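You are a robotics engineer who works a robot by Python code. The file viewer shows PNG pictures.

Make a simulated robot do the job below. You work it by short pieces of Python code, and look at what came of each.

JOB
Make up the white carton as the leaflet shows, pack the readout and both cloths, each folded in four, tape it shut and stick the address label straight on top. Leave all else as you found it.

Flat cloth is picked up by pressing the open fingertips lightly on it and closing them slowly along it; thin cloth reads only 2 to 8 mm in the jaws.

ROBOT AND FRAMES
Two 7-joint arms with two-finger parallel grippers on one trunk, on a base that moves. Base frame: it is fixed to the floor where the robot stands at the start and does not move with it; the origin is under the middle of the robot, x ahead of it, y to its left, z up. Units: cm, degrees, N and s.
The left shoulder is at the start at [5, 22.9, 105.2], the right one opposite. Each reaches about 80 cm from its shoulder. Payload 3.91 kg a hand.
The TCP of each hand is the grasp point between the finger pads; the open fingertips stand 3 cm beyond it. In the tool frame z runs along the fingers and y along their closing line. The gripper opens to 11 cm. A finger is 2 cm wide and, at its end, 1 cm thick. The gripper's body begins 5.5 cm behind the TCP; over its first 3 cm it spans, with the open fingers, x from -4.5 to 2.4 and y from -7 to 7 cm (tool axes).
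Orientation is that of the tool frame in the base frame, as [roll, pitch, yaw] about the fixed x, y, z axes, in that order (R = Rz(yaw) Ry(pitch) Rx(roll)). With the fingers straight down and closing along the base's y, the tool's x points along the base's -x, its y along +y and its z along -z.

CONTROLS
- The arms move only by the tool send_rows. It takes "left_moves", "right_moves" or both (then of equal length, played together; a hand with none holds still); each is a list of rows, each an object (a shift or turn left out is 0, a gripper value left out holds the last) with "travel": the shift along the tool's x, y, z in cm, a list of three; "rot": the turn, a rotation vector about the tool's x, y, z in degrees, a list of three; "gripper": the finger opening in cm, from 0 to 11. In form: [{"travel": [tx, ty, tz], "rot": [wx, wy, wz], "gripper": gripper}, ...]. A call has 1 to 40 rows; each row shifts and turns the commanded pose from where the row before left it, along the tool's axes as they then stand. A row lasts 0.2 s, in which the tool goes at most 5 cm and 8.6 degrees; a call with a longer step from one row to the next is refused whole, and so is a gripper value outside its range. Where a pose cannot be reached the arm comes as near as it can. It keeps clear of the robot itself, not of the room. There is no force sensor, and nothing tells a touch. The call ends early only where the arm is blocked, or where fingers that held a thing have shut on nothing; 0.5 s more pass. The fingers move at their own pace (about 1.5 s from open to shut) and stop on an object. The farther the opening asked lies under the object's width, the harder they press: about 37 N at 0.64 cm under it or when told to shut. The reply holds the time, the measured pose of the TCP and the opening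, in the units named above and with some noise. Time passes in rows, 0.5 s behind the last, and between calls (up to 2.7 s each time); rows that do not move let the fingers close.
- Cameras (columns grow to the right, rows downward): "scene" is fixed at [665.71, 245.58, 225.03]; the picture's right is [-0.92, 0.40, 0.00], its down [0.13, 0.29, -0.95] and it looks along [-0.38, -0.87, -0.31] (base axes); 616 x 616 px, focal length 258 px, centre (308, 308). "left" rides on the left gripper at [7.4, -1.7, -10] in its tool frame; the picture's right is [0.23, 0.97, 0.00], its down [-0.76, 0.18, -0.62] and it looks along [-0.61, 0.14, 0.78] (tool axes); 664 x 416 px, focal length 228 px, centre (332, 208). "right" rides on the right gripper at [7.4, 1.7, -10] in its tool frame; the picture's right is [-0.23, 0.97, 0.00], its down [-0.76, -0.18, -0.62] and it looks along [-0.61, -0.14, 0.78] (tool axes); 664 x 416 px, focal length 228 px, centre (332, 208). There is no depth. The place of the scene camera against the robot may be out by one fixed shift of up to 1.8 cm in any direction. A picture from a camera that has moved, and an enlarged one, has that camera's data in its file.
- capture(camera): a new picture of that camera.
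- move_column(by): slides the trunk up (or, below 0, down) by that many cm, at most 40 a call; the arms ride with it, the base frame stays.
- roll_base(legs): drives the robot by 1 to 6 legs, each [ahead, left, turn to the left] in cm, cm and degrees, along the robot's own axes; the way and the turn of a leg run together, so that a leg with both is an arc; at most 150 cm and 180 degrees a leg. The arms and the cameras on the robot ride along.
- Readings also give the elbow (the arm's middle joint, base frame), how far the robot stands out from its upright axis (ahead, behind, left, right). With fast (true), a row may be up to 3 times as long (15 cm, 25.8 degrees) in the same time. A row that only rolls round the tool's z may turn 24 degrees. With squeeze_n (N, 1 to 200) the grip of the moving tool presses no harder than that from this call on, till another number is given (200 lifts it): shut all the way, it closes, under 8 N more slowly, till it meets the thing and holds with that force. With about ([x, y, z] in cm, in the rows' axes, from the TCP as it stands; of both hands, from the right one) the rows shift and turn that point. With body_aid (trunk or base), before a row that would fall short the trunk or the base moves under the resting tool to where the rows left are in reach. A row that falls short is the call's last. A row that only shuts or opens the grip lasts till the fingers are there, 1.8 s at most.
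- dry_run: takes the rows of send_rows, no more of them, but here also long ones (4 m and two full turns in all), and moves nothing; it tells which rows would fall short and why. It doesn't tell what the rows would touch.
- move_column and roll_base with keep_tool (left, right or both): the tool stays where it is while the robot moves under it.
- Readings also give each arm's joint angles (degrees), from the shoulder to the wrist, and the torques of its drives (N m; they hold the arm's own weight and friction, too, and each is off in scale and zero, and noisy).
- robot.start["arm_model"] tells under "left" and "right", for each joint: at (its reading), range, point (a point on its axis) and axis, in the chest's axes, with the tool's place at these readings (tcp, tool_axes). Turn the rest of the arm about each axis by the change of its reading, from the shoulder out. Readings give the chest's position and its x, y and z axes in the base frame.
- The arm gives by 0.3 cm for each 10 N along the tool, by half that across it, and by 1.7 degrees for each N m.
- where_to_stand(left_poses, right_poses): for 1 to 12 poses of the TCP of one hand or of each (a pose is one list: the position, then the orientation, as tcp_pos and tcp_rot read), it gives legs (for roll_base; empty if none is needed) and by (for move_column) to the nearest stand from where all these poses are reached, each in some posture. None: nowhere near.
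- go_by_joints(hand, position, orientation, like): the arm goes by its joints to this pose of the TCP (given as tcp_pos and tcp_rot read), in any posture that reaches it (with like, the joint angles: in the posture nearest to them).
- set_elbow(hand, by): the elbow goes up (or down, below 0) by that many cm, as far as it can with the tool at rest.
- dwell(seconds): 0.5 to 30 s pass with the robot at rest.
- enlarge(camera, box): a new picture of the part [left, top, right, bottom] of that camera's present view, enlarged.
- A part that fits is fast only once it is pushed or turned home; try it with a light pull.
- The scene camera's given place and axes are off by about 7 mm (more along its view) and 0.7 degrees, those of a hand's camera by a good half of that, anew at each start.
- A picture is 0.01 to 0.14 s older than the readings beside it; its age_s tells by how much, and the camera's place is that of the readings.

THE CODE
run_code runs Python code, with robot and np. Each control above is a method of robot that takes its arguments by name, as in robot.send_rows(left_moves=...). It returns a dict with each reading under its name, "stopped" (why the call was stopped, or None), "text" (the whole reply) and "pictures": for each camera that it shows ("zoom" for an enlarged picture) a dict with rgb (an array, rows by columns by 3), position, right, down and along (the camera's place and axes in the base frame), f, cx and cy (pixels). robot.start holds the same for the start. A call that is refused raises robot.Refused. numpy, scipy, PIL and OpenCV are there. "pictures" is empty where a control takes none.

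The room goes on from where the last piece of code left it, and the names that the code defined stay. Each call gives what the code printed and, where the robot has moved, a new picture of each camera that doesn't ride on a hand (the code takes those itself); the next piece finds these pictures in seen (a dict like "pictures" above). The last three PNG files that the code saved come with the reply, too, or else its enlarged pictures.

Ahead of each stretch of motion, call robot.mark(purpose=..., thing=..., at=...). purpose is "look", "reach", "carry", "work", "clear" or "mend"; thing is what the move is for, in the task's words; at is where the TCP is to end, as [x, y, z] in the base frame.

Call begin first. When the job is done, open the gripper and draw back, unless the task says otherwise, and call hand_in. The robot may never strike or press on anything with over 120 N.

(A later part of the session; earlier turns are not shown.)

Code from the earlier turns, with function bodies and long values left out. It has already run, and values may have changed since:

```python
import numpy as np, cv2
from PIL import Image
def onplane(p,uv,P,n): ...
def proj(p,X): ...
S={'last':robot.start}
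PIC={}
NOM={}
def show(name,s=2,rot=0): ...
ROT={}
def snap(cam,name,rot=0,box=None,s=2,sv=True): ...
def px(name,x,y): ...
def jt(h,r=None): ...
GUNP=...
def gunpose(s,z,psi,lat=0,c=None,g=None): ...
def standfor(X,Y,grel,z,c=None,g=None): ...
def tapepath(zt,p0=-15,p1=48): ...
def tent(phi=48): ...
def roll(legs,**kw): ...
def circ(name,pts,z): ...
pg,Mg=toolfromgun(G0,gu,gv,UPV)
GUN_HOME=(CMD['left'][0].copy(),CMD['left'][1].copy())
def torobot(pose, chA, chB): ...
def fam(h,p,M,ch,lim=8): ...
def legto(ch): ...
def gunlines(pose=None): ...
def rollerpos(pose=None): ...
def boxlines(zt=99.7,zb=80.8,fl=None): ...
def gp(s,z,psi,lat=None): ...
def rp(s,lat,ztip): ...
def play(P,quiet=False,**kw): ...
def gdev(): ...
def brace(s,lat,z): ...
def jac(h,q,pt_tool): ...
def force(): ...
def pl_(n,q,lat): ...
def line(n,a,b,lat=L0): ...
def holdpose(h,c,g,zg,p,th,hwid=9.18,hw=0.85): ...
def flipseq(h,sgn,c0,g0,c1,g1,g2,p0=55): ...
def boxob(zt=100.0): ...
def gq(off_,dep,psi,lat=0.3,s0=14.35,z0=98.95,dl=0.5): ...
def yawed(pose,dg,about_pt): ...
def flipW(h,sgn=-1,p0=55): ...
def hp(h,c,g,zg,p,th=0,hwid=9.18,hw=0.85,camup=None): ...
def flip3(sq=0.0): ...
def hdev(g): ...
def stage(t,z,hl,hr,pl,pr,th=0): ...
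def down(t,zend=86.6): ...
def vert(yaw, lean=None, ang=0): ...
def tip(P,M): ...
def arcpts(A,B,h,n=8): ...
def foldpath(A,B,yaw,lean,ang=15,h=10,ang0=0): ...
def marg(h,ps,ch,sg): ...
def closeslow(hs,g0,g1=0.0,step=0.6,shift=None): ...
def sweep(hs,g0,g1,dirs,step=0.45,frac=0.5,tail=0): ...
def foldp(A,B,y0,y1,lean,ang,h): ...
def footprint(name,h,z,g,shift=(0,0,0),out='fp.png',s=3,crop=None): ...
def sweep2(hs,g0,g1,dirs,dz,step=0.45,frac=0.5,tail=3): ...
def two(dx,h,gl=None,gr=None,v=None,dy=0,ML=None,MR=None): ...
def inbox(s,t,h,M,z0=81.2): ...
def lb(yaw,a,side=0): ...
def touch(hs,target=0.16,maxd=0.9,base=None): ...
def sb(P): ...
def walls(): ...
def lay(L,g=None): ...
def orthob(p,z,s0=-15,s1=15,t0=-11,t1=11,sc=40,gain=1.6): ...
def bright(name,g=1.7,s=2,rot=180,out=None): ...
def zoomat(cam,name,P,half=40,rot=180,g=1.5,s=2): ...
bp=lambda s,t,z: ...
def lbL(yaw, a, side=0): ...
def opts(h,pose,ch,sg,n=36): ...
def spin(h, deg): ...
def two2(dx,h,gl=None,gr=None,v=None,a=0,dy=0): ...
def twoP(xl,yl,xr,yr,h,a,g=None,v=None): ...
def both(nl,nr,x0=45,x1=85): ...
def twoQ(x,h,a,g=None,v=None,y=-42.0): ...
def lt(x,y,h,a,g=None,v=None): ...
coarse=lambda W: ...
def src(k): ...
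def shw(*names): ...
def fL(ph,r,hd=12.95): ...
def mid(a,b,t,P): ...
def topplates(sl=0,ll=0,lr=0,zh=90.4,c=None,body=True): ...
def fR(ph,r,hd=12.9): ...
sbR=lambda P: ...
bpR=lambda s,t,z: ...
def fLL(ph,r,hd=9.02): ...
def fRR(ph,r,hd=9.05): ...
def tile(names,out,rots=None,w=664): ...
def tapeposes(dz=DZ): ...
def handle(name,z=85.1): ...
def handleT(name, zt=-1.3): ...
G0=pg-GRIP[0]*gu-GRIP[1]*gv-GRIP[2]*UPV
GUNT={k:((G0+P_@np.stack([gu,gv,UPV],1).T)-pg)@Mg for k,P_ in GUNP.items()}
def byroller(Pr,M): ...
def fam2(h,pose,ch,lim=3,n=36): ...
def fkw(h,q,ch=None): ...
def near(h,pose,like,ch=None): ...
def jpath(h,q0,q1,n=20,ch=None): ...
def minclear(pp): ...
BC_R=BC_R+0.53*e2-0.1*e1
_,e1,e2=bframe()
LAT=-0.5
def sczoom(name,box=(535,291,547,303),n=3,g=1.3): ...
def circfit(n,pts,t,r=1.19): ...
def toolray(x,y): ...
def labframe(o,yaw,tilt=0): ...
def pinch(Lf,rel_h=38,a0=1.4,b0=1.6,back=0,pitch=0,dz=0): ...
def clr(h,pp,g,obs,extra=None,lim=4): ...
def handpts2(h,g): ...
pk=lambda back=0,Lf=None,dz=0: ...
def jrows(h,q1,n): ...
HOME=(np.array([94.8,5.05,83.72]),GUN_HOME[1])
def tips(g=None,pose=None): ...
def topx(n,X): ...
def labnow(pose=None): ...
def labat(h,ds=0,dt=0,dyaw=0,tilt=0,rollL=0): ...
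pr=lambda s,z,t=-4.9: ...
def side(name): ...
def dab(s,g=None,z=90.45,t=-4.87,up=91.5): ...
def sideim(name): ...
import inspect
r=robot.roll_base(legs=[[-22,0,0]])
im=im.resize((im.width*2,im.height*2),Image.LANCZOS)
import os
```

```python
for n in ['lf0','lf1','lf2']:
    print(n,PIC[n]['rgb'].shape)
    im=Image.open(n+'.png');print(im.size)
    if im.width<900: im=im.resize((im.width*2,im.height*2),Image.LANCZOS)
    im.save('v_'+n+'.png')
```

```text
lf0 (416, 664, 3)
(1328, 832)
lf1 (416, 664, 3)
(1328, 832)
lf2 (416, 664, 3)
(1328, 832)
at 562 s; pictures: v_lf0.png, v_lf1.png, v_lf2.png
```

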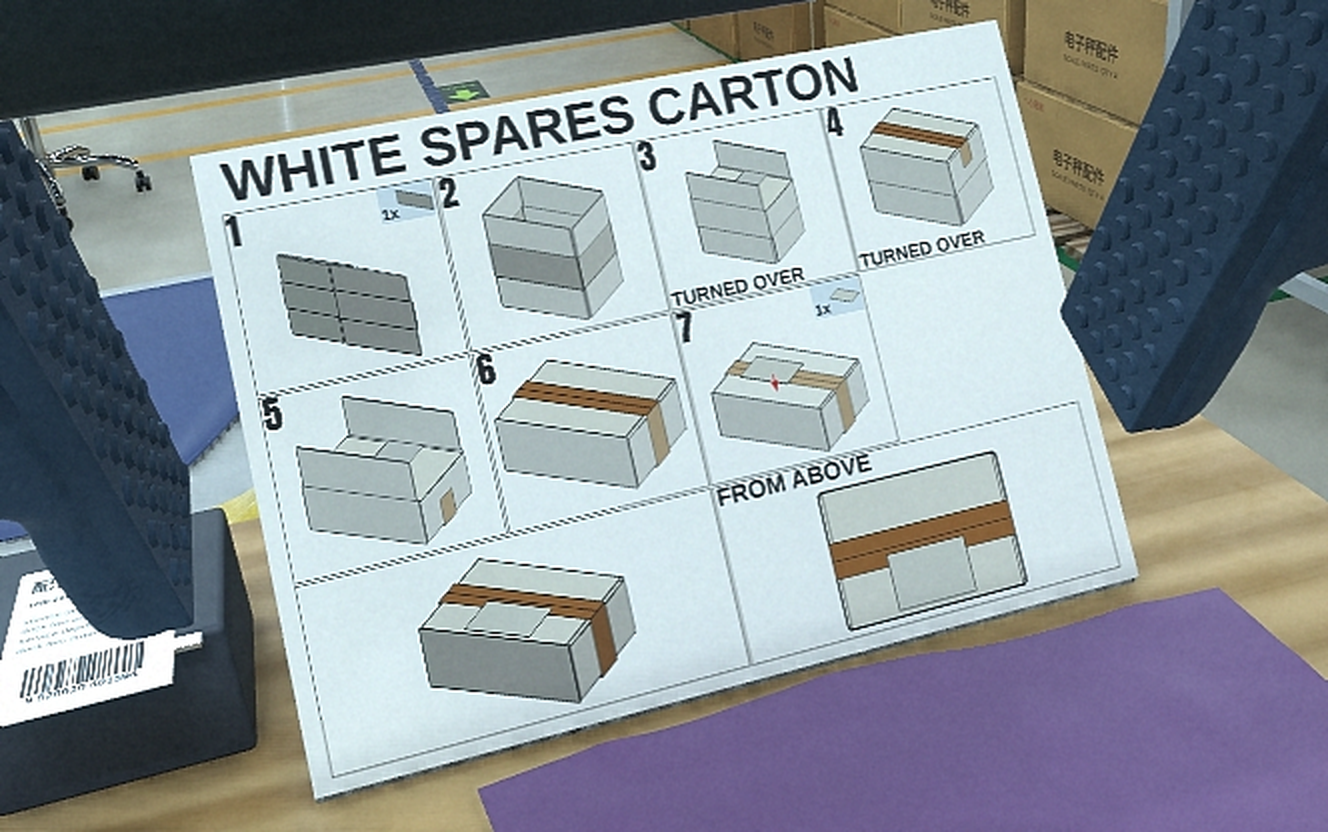

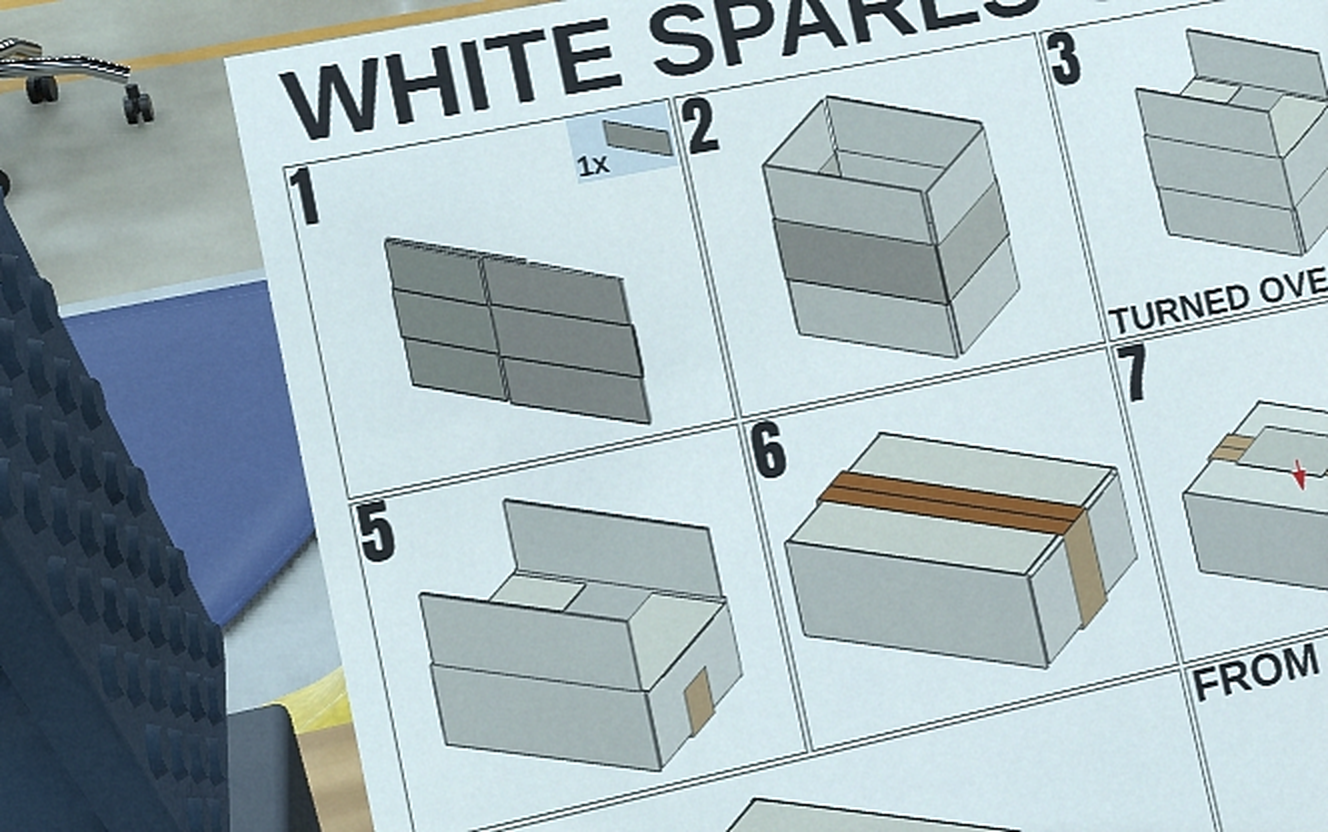

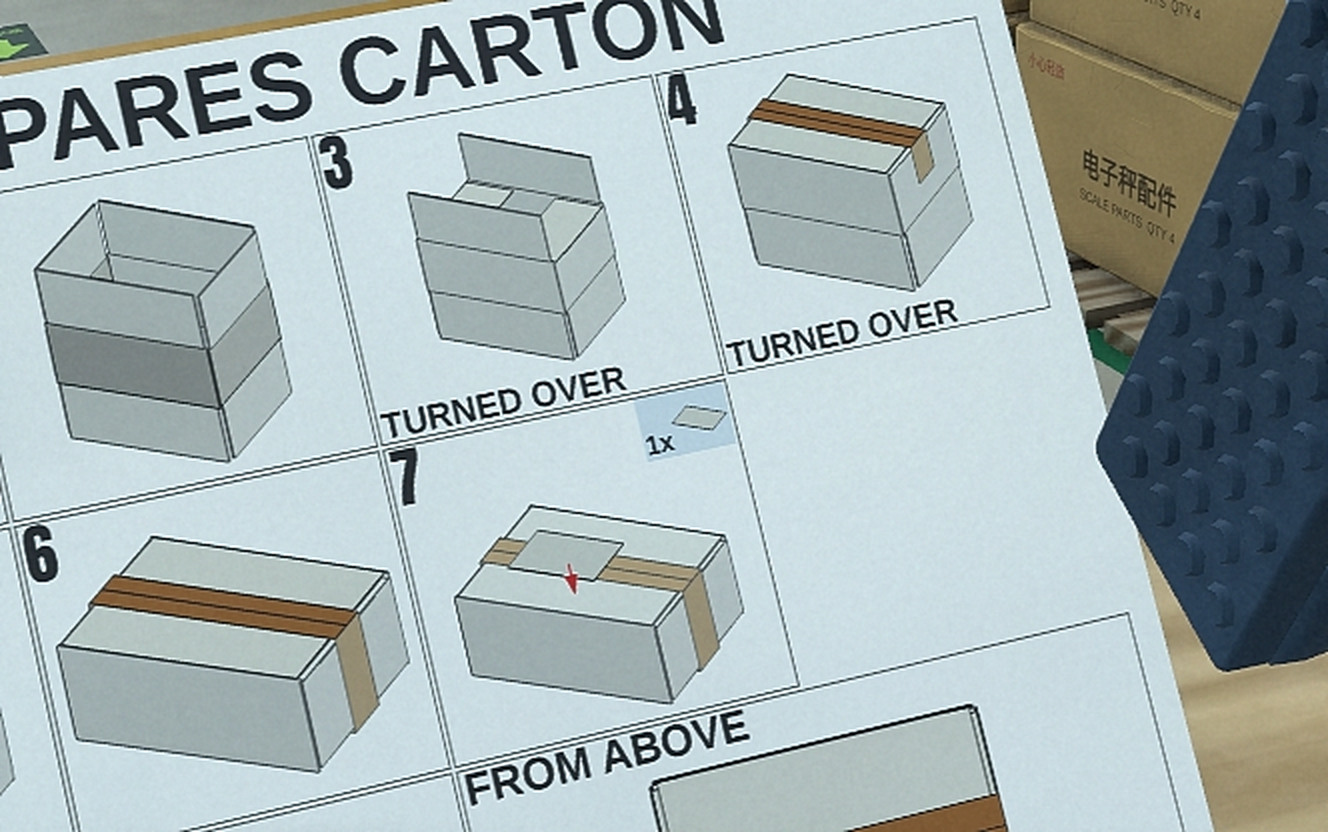

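```python
import linecache
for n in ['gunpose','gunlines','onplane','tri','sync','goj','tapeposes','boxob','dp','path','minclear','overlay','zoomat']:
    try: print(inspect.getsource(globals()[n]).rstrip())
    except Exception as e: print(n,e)
print('G0',G0,'pg',pg,'Mg',Mg,'LAT',LAT,'GUN_HOME',GUN_HOME,'HOME',HOME)
print({k:(v.min(0).round(1),v.max(0).round(1)) for k,v in GUNT.items()})
n='nw1'
pts={'top L':(255,342),'top R':(473,346),'end L':(282,437),'end R':(508,462),'bot tail L':(321,566),'bot tail R':(556,613),'bottom L':(413,875),'bottom R':(673,985),'corner TL':(52,348),'corner BL':(168,755)}
for s0 in(-13.0,-13.3):
    print(s0,{k:sbR(onplane(*px(n,*q),BC_R+s0*e1,e1)).tolist() for k,q in pts.items()})
```

```text
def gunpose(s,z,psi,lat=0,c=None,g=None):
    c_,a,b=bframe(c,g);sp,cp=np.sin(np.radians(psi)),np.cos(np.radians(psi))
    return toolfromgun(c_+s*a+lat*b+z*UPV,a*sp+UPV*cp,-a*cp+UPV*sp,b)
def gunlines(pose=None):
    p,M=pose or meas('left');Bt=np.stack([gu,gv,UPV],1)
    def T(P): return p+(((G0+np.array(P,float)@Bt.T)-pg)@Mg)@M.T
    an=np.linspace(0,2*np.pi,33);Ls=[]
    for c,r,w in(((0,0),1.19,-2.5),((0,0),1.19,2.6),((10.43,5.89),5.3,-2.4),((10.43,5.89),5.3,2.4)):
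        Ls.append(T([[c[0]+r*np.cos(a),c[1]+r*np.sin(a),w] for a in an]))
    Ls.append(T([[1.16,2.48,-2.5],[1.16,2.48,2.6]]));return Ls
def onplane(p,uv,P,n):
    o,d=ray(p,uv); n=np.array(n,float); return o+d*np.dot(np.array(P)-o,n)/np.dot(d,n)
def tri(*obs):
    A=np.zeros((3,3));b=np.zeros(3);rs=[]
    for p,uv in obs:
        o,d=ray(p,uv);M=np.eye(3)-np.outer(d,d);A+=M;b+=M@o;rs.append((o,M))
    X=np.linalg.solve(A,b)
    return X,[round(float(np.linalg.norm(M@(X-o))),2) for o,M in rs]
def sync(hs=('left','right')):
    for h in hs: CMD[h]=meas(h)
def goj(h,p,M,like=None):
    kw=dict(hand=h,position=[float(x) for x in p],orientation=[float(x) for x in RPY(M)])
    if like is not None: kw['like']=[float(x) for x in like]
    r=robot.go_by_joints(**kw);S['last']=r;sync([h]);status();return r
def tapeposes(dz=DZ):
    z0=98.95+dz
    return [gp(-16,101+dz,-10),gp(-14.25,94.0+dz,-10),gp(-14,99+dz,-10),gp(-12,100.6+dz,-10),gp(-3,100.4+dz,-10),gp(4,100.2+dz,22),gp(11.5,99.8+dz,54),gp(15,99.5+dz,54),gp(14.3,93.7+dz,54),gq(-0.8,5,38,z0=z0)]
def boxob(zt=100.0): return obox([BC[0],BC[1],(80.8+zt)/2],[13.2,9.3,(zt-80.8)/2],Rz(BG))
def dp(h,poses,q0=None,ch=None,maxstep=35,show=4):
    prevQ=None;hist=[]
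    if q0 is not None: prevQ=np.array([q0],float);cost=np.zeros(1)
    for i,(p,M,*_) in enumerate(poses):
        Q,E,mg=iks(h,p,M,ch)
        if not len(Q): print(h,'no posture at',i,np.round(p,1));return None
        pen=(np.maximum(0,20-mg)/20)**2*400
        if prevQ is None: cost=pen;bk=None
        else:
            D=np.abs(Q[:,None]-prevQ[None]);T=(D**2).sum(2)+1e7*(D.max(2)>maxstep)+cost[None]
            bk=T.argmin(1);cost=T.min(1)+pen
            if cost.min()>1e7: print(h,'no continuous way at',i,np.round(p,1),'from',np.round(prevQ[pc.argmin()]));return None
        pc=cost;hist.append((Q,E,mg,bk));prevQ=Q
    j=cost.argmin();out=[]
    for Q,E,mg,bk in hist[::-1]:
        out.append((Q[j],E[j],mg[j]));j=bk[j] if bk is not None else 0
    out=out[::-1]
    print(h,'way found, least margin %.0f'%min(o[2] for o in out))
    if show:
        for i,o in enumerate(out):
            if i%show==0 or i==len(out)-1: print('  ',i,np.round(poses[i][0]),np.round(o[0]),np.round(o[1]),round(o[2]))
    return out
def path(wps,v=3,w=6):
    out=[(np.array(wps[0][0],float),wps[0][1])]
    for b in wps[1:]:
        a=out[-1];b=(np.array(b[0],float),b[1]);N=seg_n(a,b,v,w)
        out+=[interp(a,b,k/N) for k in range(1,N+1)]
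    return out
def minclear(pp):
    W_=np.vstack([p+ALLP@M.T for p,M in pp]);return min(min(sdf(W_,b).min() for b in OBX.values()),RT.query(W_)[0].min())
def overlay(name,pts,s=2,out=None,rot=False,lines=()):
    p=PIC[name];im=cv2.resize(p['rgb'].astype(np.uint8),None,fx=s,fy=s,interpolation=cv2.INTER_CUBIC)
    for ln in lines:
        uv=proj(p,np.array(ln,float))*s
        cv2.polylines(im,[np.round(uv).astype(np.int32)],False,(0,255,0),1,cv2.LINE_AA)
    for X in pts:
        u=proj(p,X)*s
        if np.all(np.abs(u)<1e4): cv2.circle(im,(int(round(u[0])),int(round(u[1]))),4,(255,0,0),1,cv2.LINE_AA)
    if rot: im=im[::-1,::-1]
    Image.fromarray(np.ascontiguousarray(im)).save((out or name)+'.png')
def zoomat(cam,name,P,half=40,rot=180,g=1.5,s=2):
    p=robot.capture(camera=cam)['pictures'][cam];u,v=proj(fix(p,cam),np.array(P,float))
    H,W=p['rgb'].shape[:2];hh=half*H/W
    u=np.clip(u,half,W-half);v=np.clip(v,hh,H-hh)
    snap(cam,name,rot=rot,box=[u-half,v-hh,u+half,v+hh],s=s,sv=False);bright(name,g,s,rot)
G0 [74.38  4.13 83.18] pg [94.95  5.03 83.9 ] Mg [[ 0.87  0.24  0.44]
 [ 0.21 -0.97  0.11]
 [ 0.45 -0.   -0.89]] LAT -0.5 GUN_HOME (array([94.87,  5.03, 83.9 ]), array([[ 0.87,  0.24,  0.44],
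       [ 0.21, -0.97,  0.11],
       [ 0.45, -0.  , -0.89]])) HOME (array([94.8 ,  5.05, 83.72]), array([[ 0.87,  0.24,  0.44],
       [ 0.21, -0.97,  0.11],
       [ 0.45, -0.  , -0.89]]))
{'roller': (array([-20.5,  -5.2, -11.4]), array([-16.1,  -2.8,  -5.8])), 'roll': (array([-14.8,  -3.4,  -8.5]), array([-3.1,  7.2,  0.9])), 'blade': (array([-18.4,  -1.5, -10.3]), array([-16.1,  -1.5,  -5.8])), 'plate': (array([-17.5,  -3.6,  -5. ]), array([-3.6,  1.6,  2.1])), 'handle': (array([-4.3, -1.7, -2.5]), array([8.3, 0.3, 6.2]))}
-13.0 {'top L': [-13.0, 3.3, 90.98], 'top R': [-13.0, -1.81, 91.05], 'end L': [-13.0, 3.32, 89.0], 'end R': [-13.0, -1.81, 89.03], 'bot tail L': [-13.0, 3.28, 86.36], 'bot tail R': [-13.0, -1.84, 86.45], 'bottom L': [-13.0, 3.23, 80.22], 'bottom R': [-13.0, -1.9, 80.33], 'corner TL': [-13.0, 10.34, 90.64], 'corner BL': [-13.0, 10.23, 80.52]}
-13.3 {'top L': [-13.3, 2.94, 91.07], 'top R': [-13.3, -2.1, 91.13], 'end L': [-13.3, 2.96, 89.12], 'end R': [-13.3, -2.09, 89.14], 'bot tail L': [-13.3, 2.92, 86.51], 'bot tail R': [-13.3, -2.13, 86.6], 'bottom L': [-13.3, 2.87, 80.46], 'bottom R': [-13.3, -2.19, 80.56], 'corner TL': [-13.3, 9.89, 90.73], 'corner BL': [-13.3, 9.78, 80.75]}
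at 562 s; pictures: none, as the robot has not moved
```

```python
Mt=np.array([[0.23,0.97,0.0],[-0.76,0.18,-0.62],[-0.61,0.14,0.78]]).T
def posefrompic(name):
    p=PIC[name];Mc=np.stack([p['right'],p['down'],p['along']],1)
    M=Mc@np.linalg.inv(Mt);U_,_,Vt_=np.linalg.svd(M);M=U_@Vt_
    return np.array(p['position'])-M@[7.4,-1.7,-10],M
for n in('l13','l15','l17','l19','l20','l21'):
    P_=posefrompic(n);print(n,sb(rollerpos(P_)),P_[0].round(2));handleT(n)
print(GUNP.keys(),{k:(v.min(0).round(2),v.max(0).round(2)) for k,v in GUNP.items()})
for n in('l17','r17'): show(n,2,0)
Image.open('s18.png').save('v_s18.png')
```

```text
l13 [17.23 16.86 82.04] [94.9  10.18 82.87]
l13 [(-0.14, 2.17), (-0.14, 2.12), (-0.11, 2.12)] far end 8.93
l15 [  3.99  18.4  104.17] [ 63.28   7.61 124.63]
l15 [(-0.07, 1.95), (-0.17, 2.2), (-0.03, 2.1)] far end 9.0
l17 [-13.46  -1.29  85.49] [ 47.47 -19.81 105.44]
l17 [(-0.12, 2.2), (-0.22, 1.9), (-0.18, 1.8)] far end 8.63
l19 [-10.31  -1.16  92.22] [ 49.99 -18.71 112.07]
l19 [(0.3, 2.15), (0.52, 1.95), (0.84, 1.67)] far end 8.83
l20 [-12.66  -1.46  92.18] [ 47.5  -19.78 111.92]
l20 [(-0.14, 2.02), (-0.21, 1.82), (-0.15, 1.75)] far end 8.78
l21 [-11.38  -1.33  92.63] [ 48.49 -19.36 112.31]
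l21 [(-0.16, 2.07), (-0.21, 1.82), (-0.18, 1.75)] far end 8.8
dict_keys(['roller', 'roll', 'blade', 'plate', 'handle']) {'roller': (array([-1.17, -1.17, -2.5 ]), array([1.17, 1.17, 2.6 ])), 'roll': (array([ 5.2,  0.6, -2.5]), array([15.8, 11.2,  2.6])), 'blade': (array([ 1.16,  2.48, -2.5 ]), array([1.16, 2.48, 2.6 ])), 'plate': (array([ 2.3 ,  0.37, -2.8 ]), array([18. ,  5.6, -2.8])), 'handle': (array([16.6,  2.3, -1.7]), array([29. ,  4.3,  1.7]))}
at 562 s; pictures: l17.png, r17.png, v_s18.png
```

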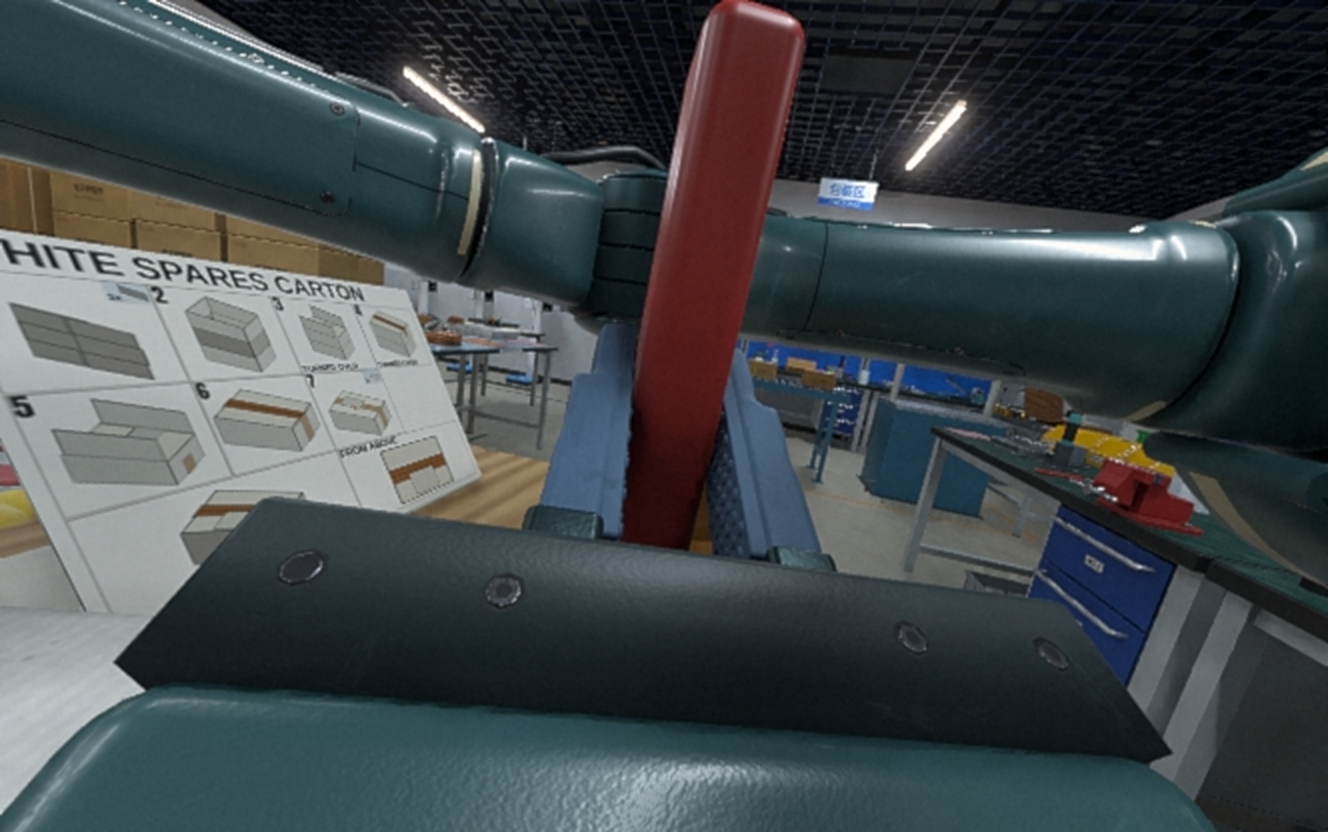

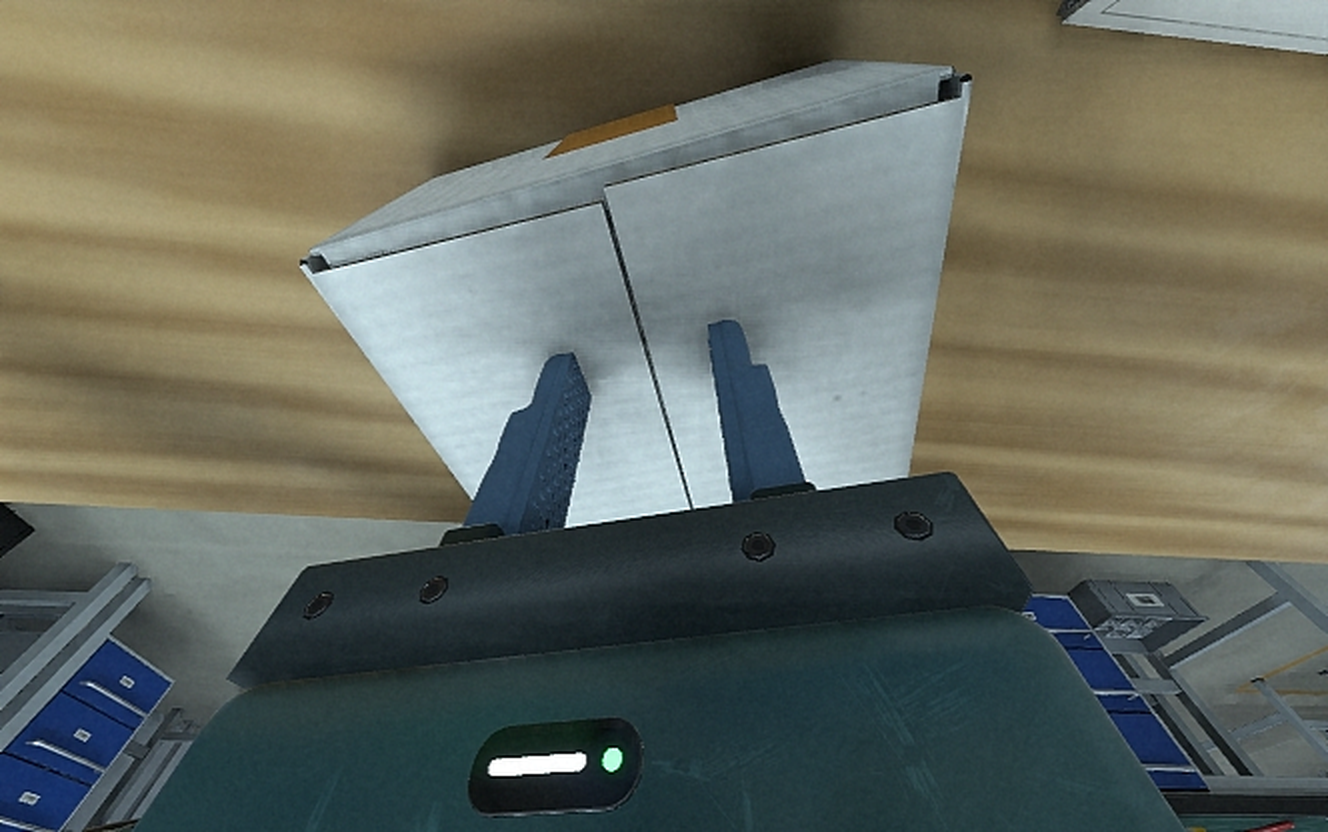

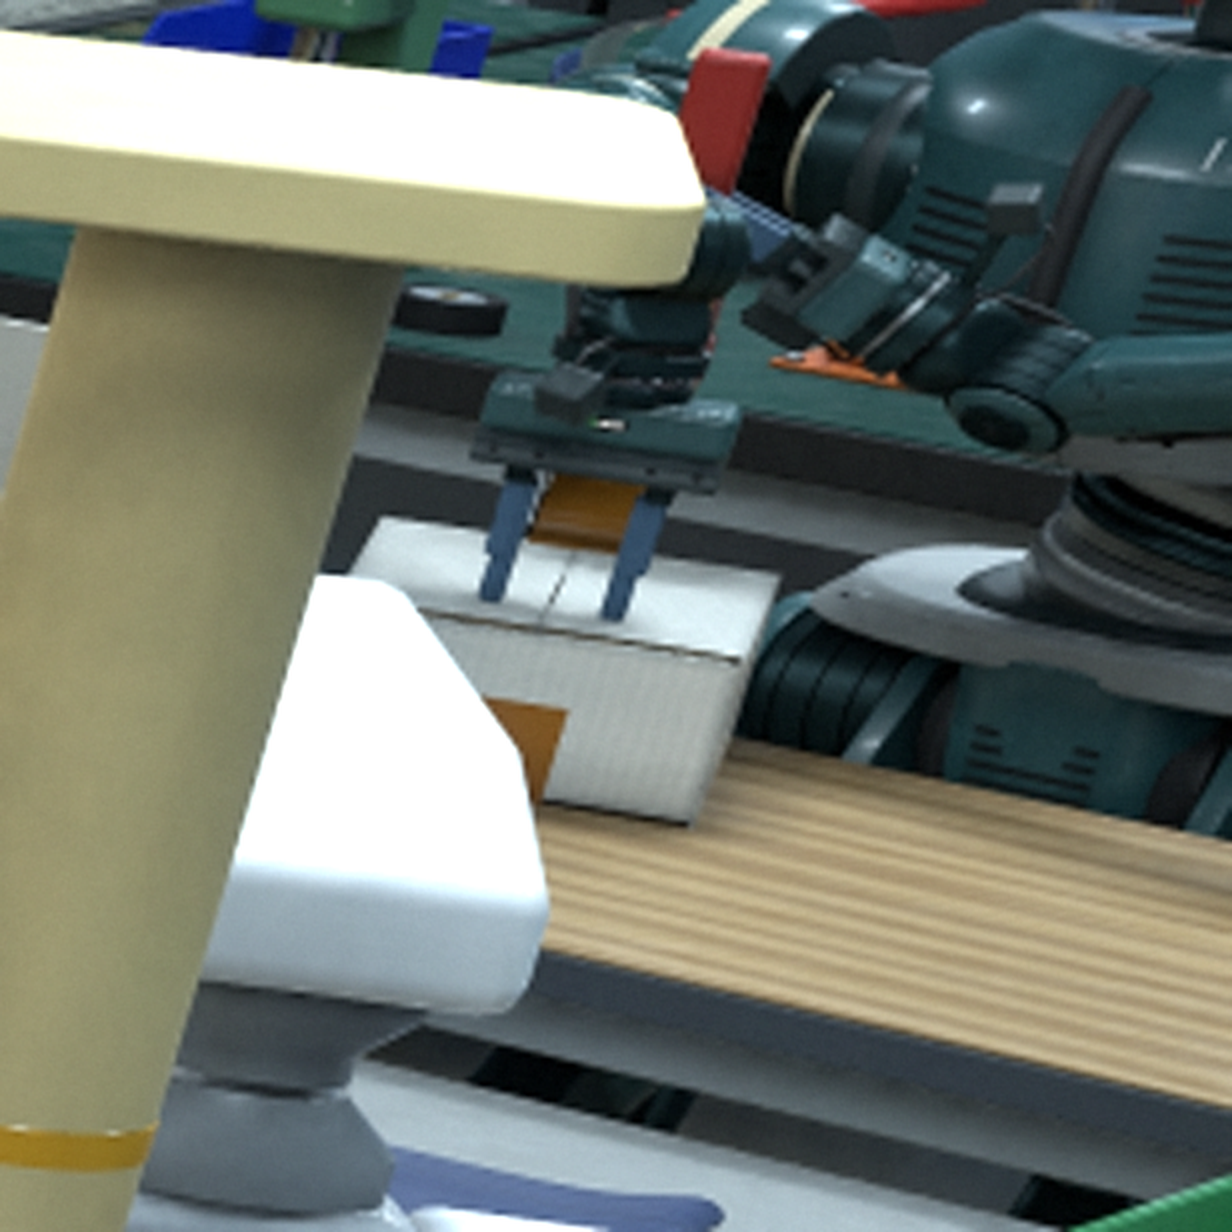

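```python
def posefrompic(name):
    p=PIC[name];c,Rc=p['raw'];M=Rc@NOM[p['h']][1].T
    return c-M@NOM[p['h']][0],M
print(NOM)
for n in('l13','l15','l17','l19','l20','l21'):
    P_=posefrompic(n);print(n,sb(rollerpos(P_)),P_[0].round(2))
X=np.array([78,5,84.5]);c=[]
for k,p in PIC.items():
    try:
        v=X-np.array(p['position']);d=v@np.array(p['along'])
        if d<=0: continue
        u=proj(p,X);H_,W_=p['rgb'].shape[:2]
        if 30<u[0]<W_-30 and 20<u[1]<H_-20: c.append((round(p['f']/d,1),k,u.round().tolist(),(v/np.linalg.norm(v)).round(2).tolist()))
    except Exception as e: pass
for x in sorted(c,reverse=True)[:25]: print(x)
for n in('r27','r28','r24z'): show(n,2,0)
```

```text
{'left': (array([  7.35,  -1.72, -10.  ]), array([[ 0.23, -0.76, -0.61],
       [ 0.97,  0.18,  0.14],
       [-0.  , -0.62,  0.78]])), 'right': (array([  7.35,   1.72, -10.  ]), array([[-0.23, -0.76, -0.61],
       [ 0.97, -0.18, -0.14],
       [ 0.  , -0.62,  0.78]]))}
l13 [16.81 16.52 82.83] [94.63  9.94 83.62]
l15 [  3.51  19.19 103.94] [ 62.77   8.22 124.38]
l17 [-13.84  -0.5   85.11] [ 47.04 -19.17 105.11]
l19 [-10.67  -0.37  91.83] [ 49.58 -18.07 111.74]
l20 [-13.02  -0.68  91.78] [ 47.09 -19.14 111.58]
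l21 [-11.73  -0.55  92.23] [ 48.08 -18.72 111.97]
(np.float64(35.2), 'gL2', [412.0, 278.0], [0.35, 0.14, -0.93])
(np.float64(35.0), 'c1', [523.0, 330.0], [0.31, 0.93, -0.17])
(np.float64(26.0), 'fl1', [625.0, 276.0], [0.62, -0.12, -0.77])
(np.float64(24.5), 'r29', [121.0, 228.0], [-0.23, 0.8, -0.56])
(np.float64(24.5), 'r28', [120.0, 228.0], [-0.23, 0.8, -0.56])
(np.float64(24.5), 'r27', [121.0, 228.0], [-0.23, 0.8, -0.56])
(np.float64(24.5), 'r26', [120.0, 228.0], [-0.23, 0.8, -0.56])
(np.float64(24.5), 'r25', [121.0, 228.0], [-0.23, 0.8, -0.56])
(np.float64(24.5), 'r24z', [121.0, 151.0], [-0.23, 0.8, -0.56])
(np.float64(21.7), 'R53z', [364.0, 20.0], [-0.02, 0.87, -0.49])
(np.float64(21.7), 'R52z', [367.0, 21.0], [-0.02, 0.87, -0.49])
(np.float64(21.0), 'gR', [533.0, 247.0], [0.44, 0.65, -0.62])
(np.float64(18.9), 'L6z', [44.0, 316.0], [0.31, -0.64, -0.7])
(np.float64(18.5), 'r31', [88.0, 187.0], [-0.1, 0.81, -0.58])
(np.float64(17.2), 'sd9', [389.0, 98.0], [0.31, 0.93, -0.17])
(np.float64(17.2), 'sd10', [389.0, 98.0], [0.31, 0.93, -0.17])
(np.float64(17.2), 'r49', [388.0, 97.0], [0.31, 0.93, -0.17])
(np.float64(17.2), 'r48', [390.0, 97.0], [0.31, 0.93, -0.17])
(np.float64(16.4), 'tg_r', [435.0, 137.0], [0.61, 0.56, -0.56])
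(np.float64(16.2), 'L9', [103.0, 351.0], [0.47, -0.24, -0.85])
(np.float64(16.2), 'L8', [102.0, 352.0], [0.48, -0.25, -0.84])
(np.float64(16.1), 'tg_l', [425.0, 132.0], [0.62, -0.12, -0.77])
(np.float64(15.9), 'L14', [147.0, 346.0], [0.37, -0.31, -0.88])
(np.float64(15.9), 'L10', [108.0, 347.0], [0.47, -0.26, -0.84])
(np.float64(15.6), 'e1', [152.0, 220.0], [0.72, 0.69, 0.02])
at 562 s; pictures: r27.png, r28.png, r24z.png
```

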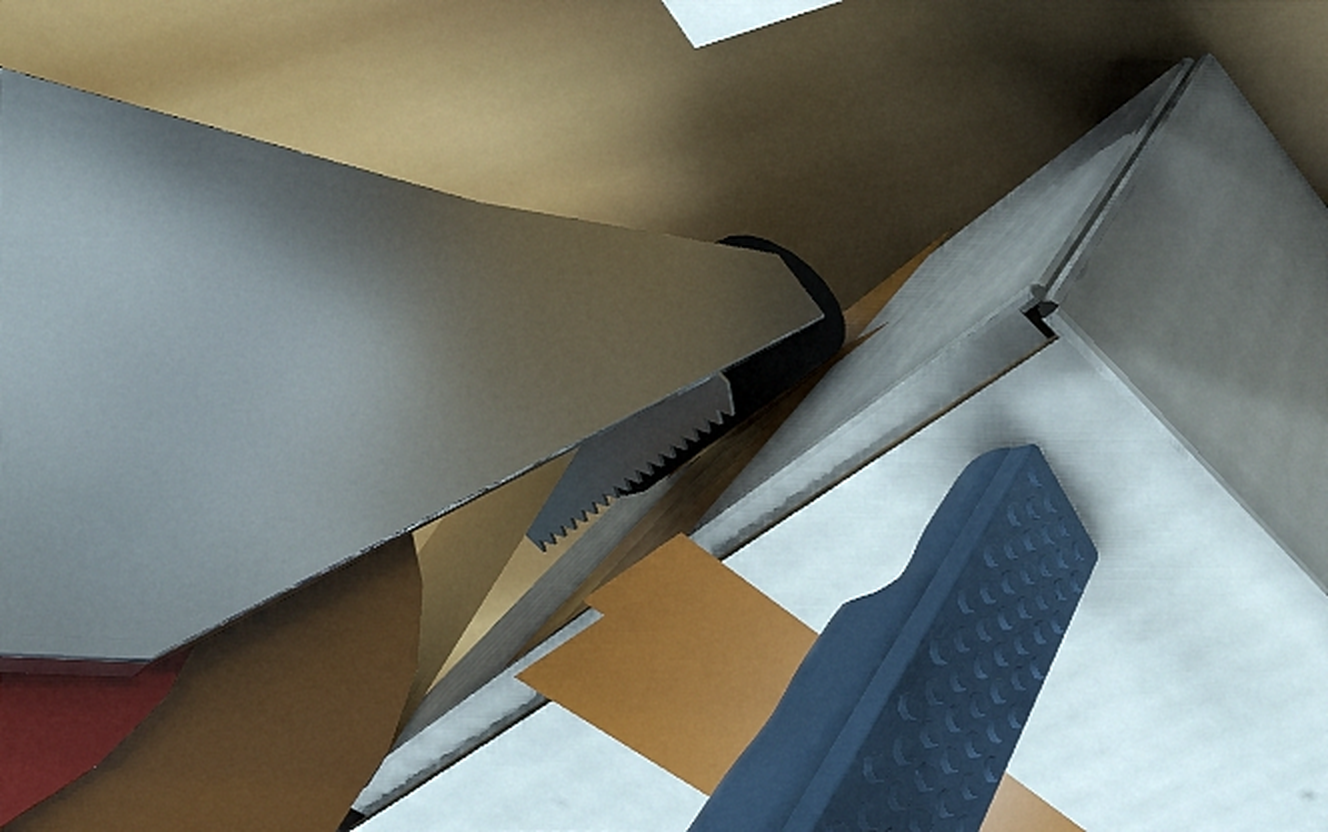

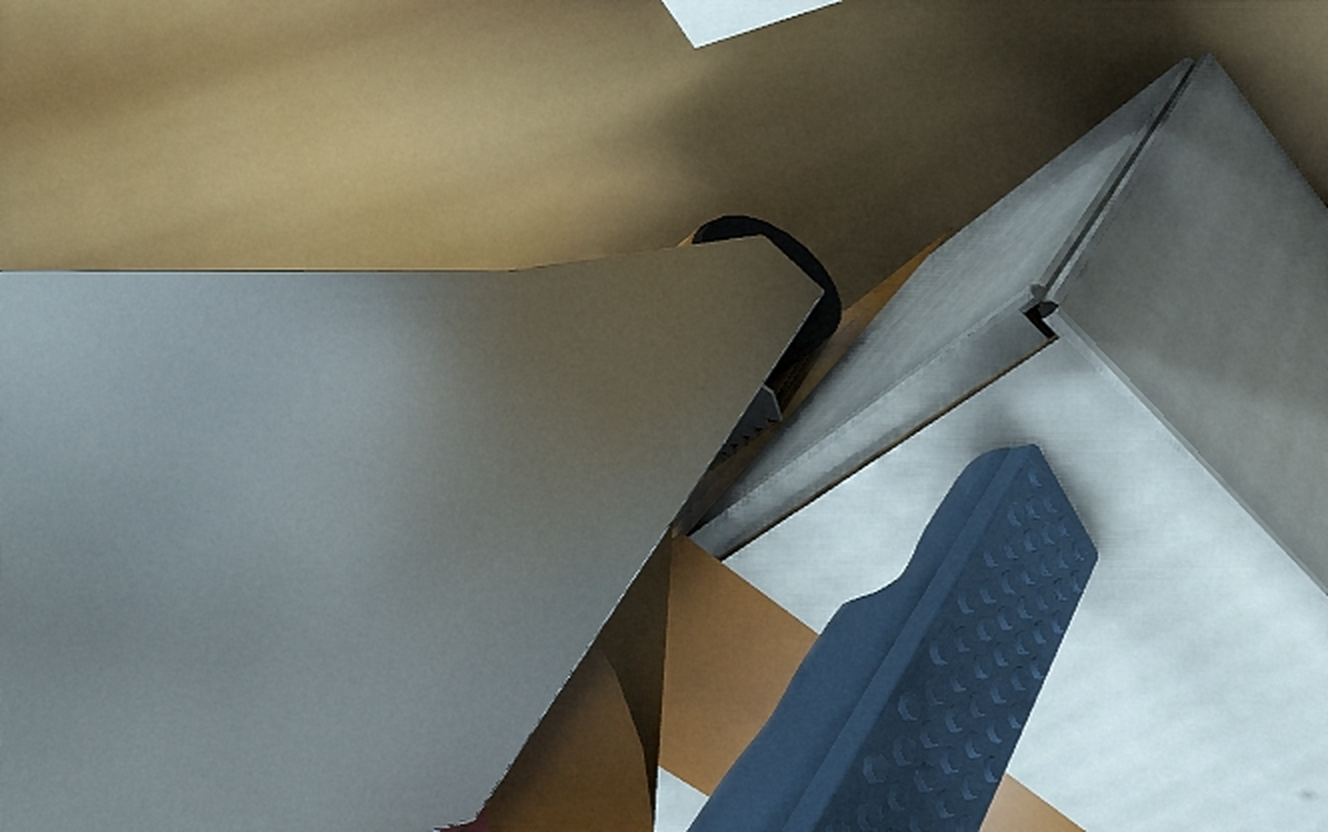

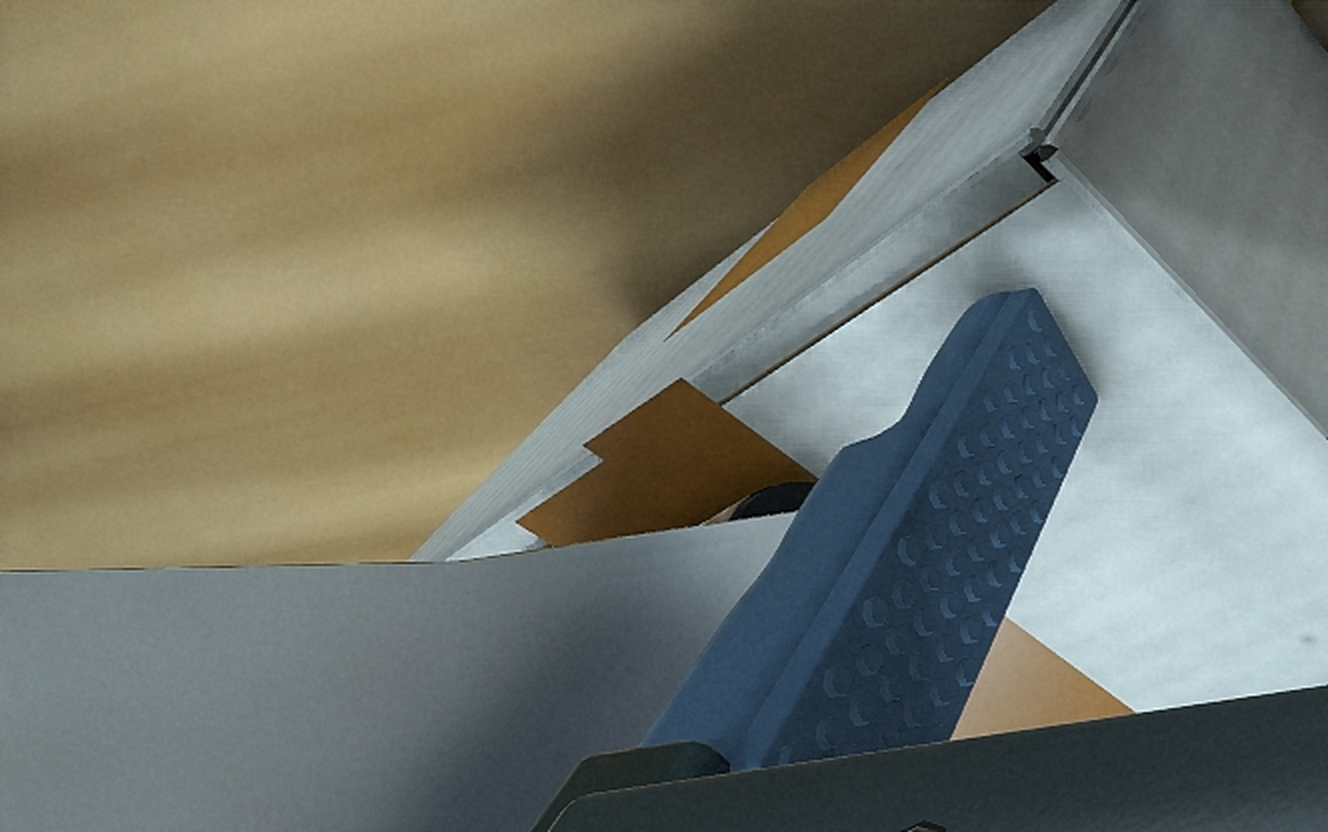

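```python
def tile(names,out,cols=2,w=760):
    ims=[]
    for n in names:
        a=PIC[n]['rgb'].astype(np.uint8);im=Image.fromarray(a)
        r=ROT.get(n,(0,2))[0]
        if r: im=im.rotate(r,expand=True)
        im=im.resize((w,int(w*im.height/im.width)),Image.LANCZOS);a=np.array(im)
        a=(255*(a/255.)**0.75).astype(np.uint8)
        cv2.putText(a,n,(8,28),cv2.FONT_HERSHEY_SIMPLEX,0.9,(0,255,0),2);ims.append(a)
    h=max(a.shape[0] for a in ims);ims=[np.pad(a,((0,h-a.shape[0]),(0,0),(0,0))) for a in ims]
    while len(ims)%cols: ims.append(np.zeros_like(ims[0]))
    Image.fromarray(np.vstack([np.hstack(ims[i:i+cols]) for i in range(0,len(ims),cols)])).save(out+'.png')
tile(['R49z','R50z','R51z','R52z','R53z','R54z'],'t1')
tile(['R56y','R57y','R58y','R59y','R60y','R61y'],'t2')
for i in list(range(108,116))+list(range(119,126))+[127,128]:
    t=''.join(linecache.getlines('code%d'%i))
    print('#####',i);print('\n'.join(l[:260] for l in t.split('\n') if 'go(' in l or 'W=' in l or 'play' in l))
```

```text
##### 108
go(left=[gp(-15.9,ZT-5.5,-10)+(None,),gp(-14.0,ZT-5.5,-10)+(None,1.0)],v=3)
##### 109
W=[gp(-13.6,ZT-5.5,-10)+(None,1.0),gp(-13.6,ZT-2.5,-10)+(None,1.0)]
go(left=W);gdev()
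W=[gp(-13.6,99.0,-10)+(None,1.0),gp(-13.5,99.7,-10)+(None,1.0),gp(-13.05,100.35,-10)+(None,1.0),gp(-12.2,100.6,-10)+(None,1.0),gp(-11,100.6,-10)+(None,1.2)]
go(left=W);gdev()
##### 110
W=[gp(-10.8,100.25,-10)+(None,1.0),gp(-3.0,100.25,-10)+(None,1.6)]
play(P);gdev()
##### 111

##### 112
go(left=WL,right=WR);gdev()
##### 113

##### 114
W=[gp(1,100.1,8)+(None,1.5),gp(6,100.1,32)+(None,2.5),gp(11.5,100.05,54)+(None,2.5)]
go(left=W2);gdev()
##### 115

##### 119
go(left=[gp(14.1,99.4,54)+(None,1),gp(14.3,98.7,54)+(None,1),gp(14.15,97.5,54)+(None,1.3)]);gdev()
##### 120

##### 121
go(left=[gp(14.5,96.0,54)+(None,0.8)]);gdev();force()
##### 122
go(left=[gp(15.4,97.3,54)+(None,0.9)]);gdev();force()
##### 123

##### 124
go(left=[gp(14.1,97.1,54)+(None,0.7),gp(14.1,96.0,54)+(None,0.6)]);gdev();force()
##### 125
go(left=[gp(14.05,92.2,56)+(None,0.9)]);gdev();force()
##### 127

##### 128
at 562 s; pictures: t1.png, t2.png
```

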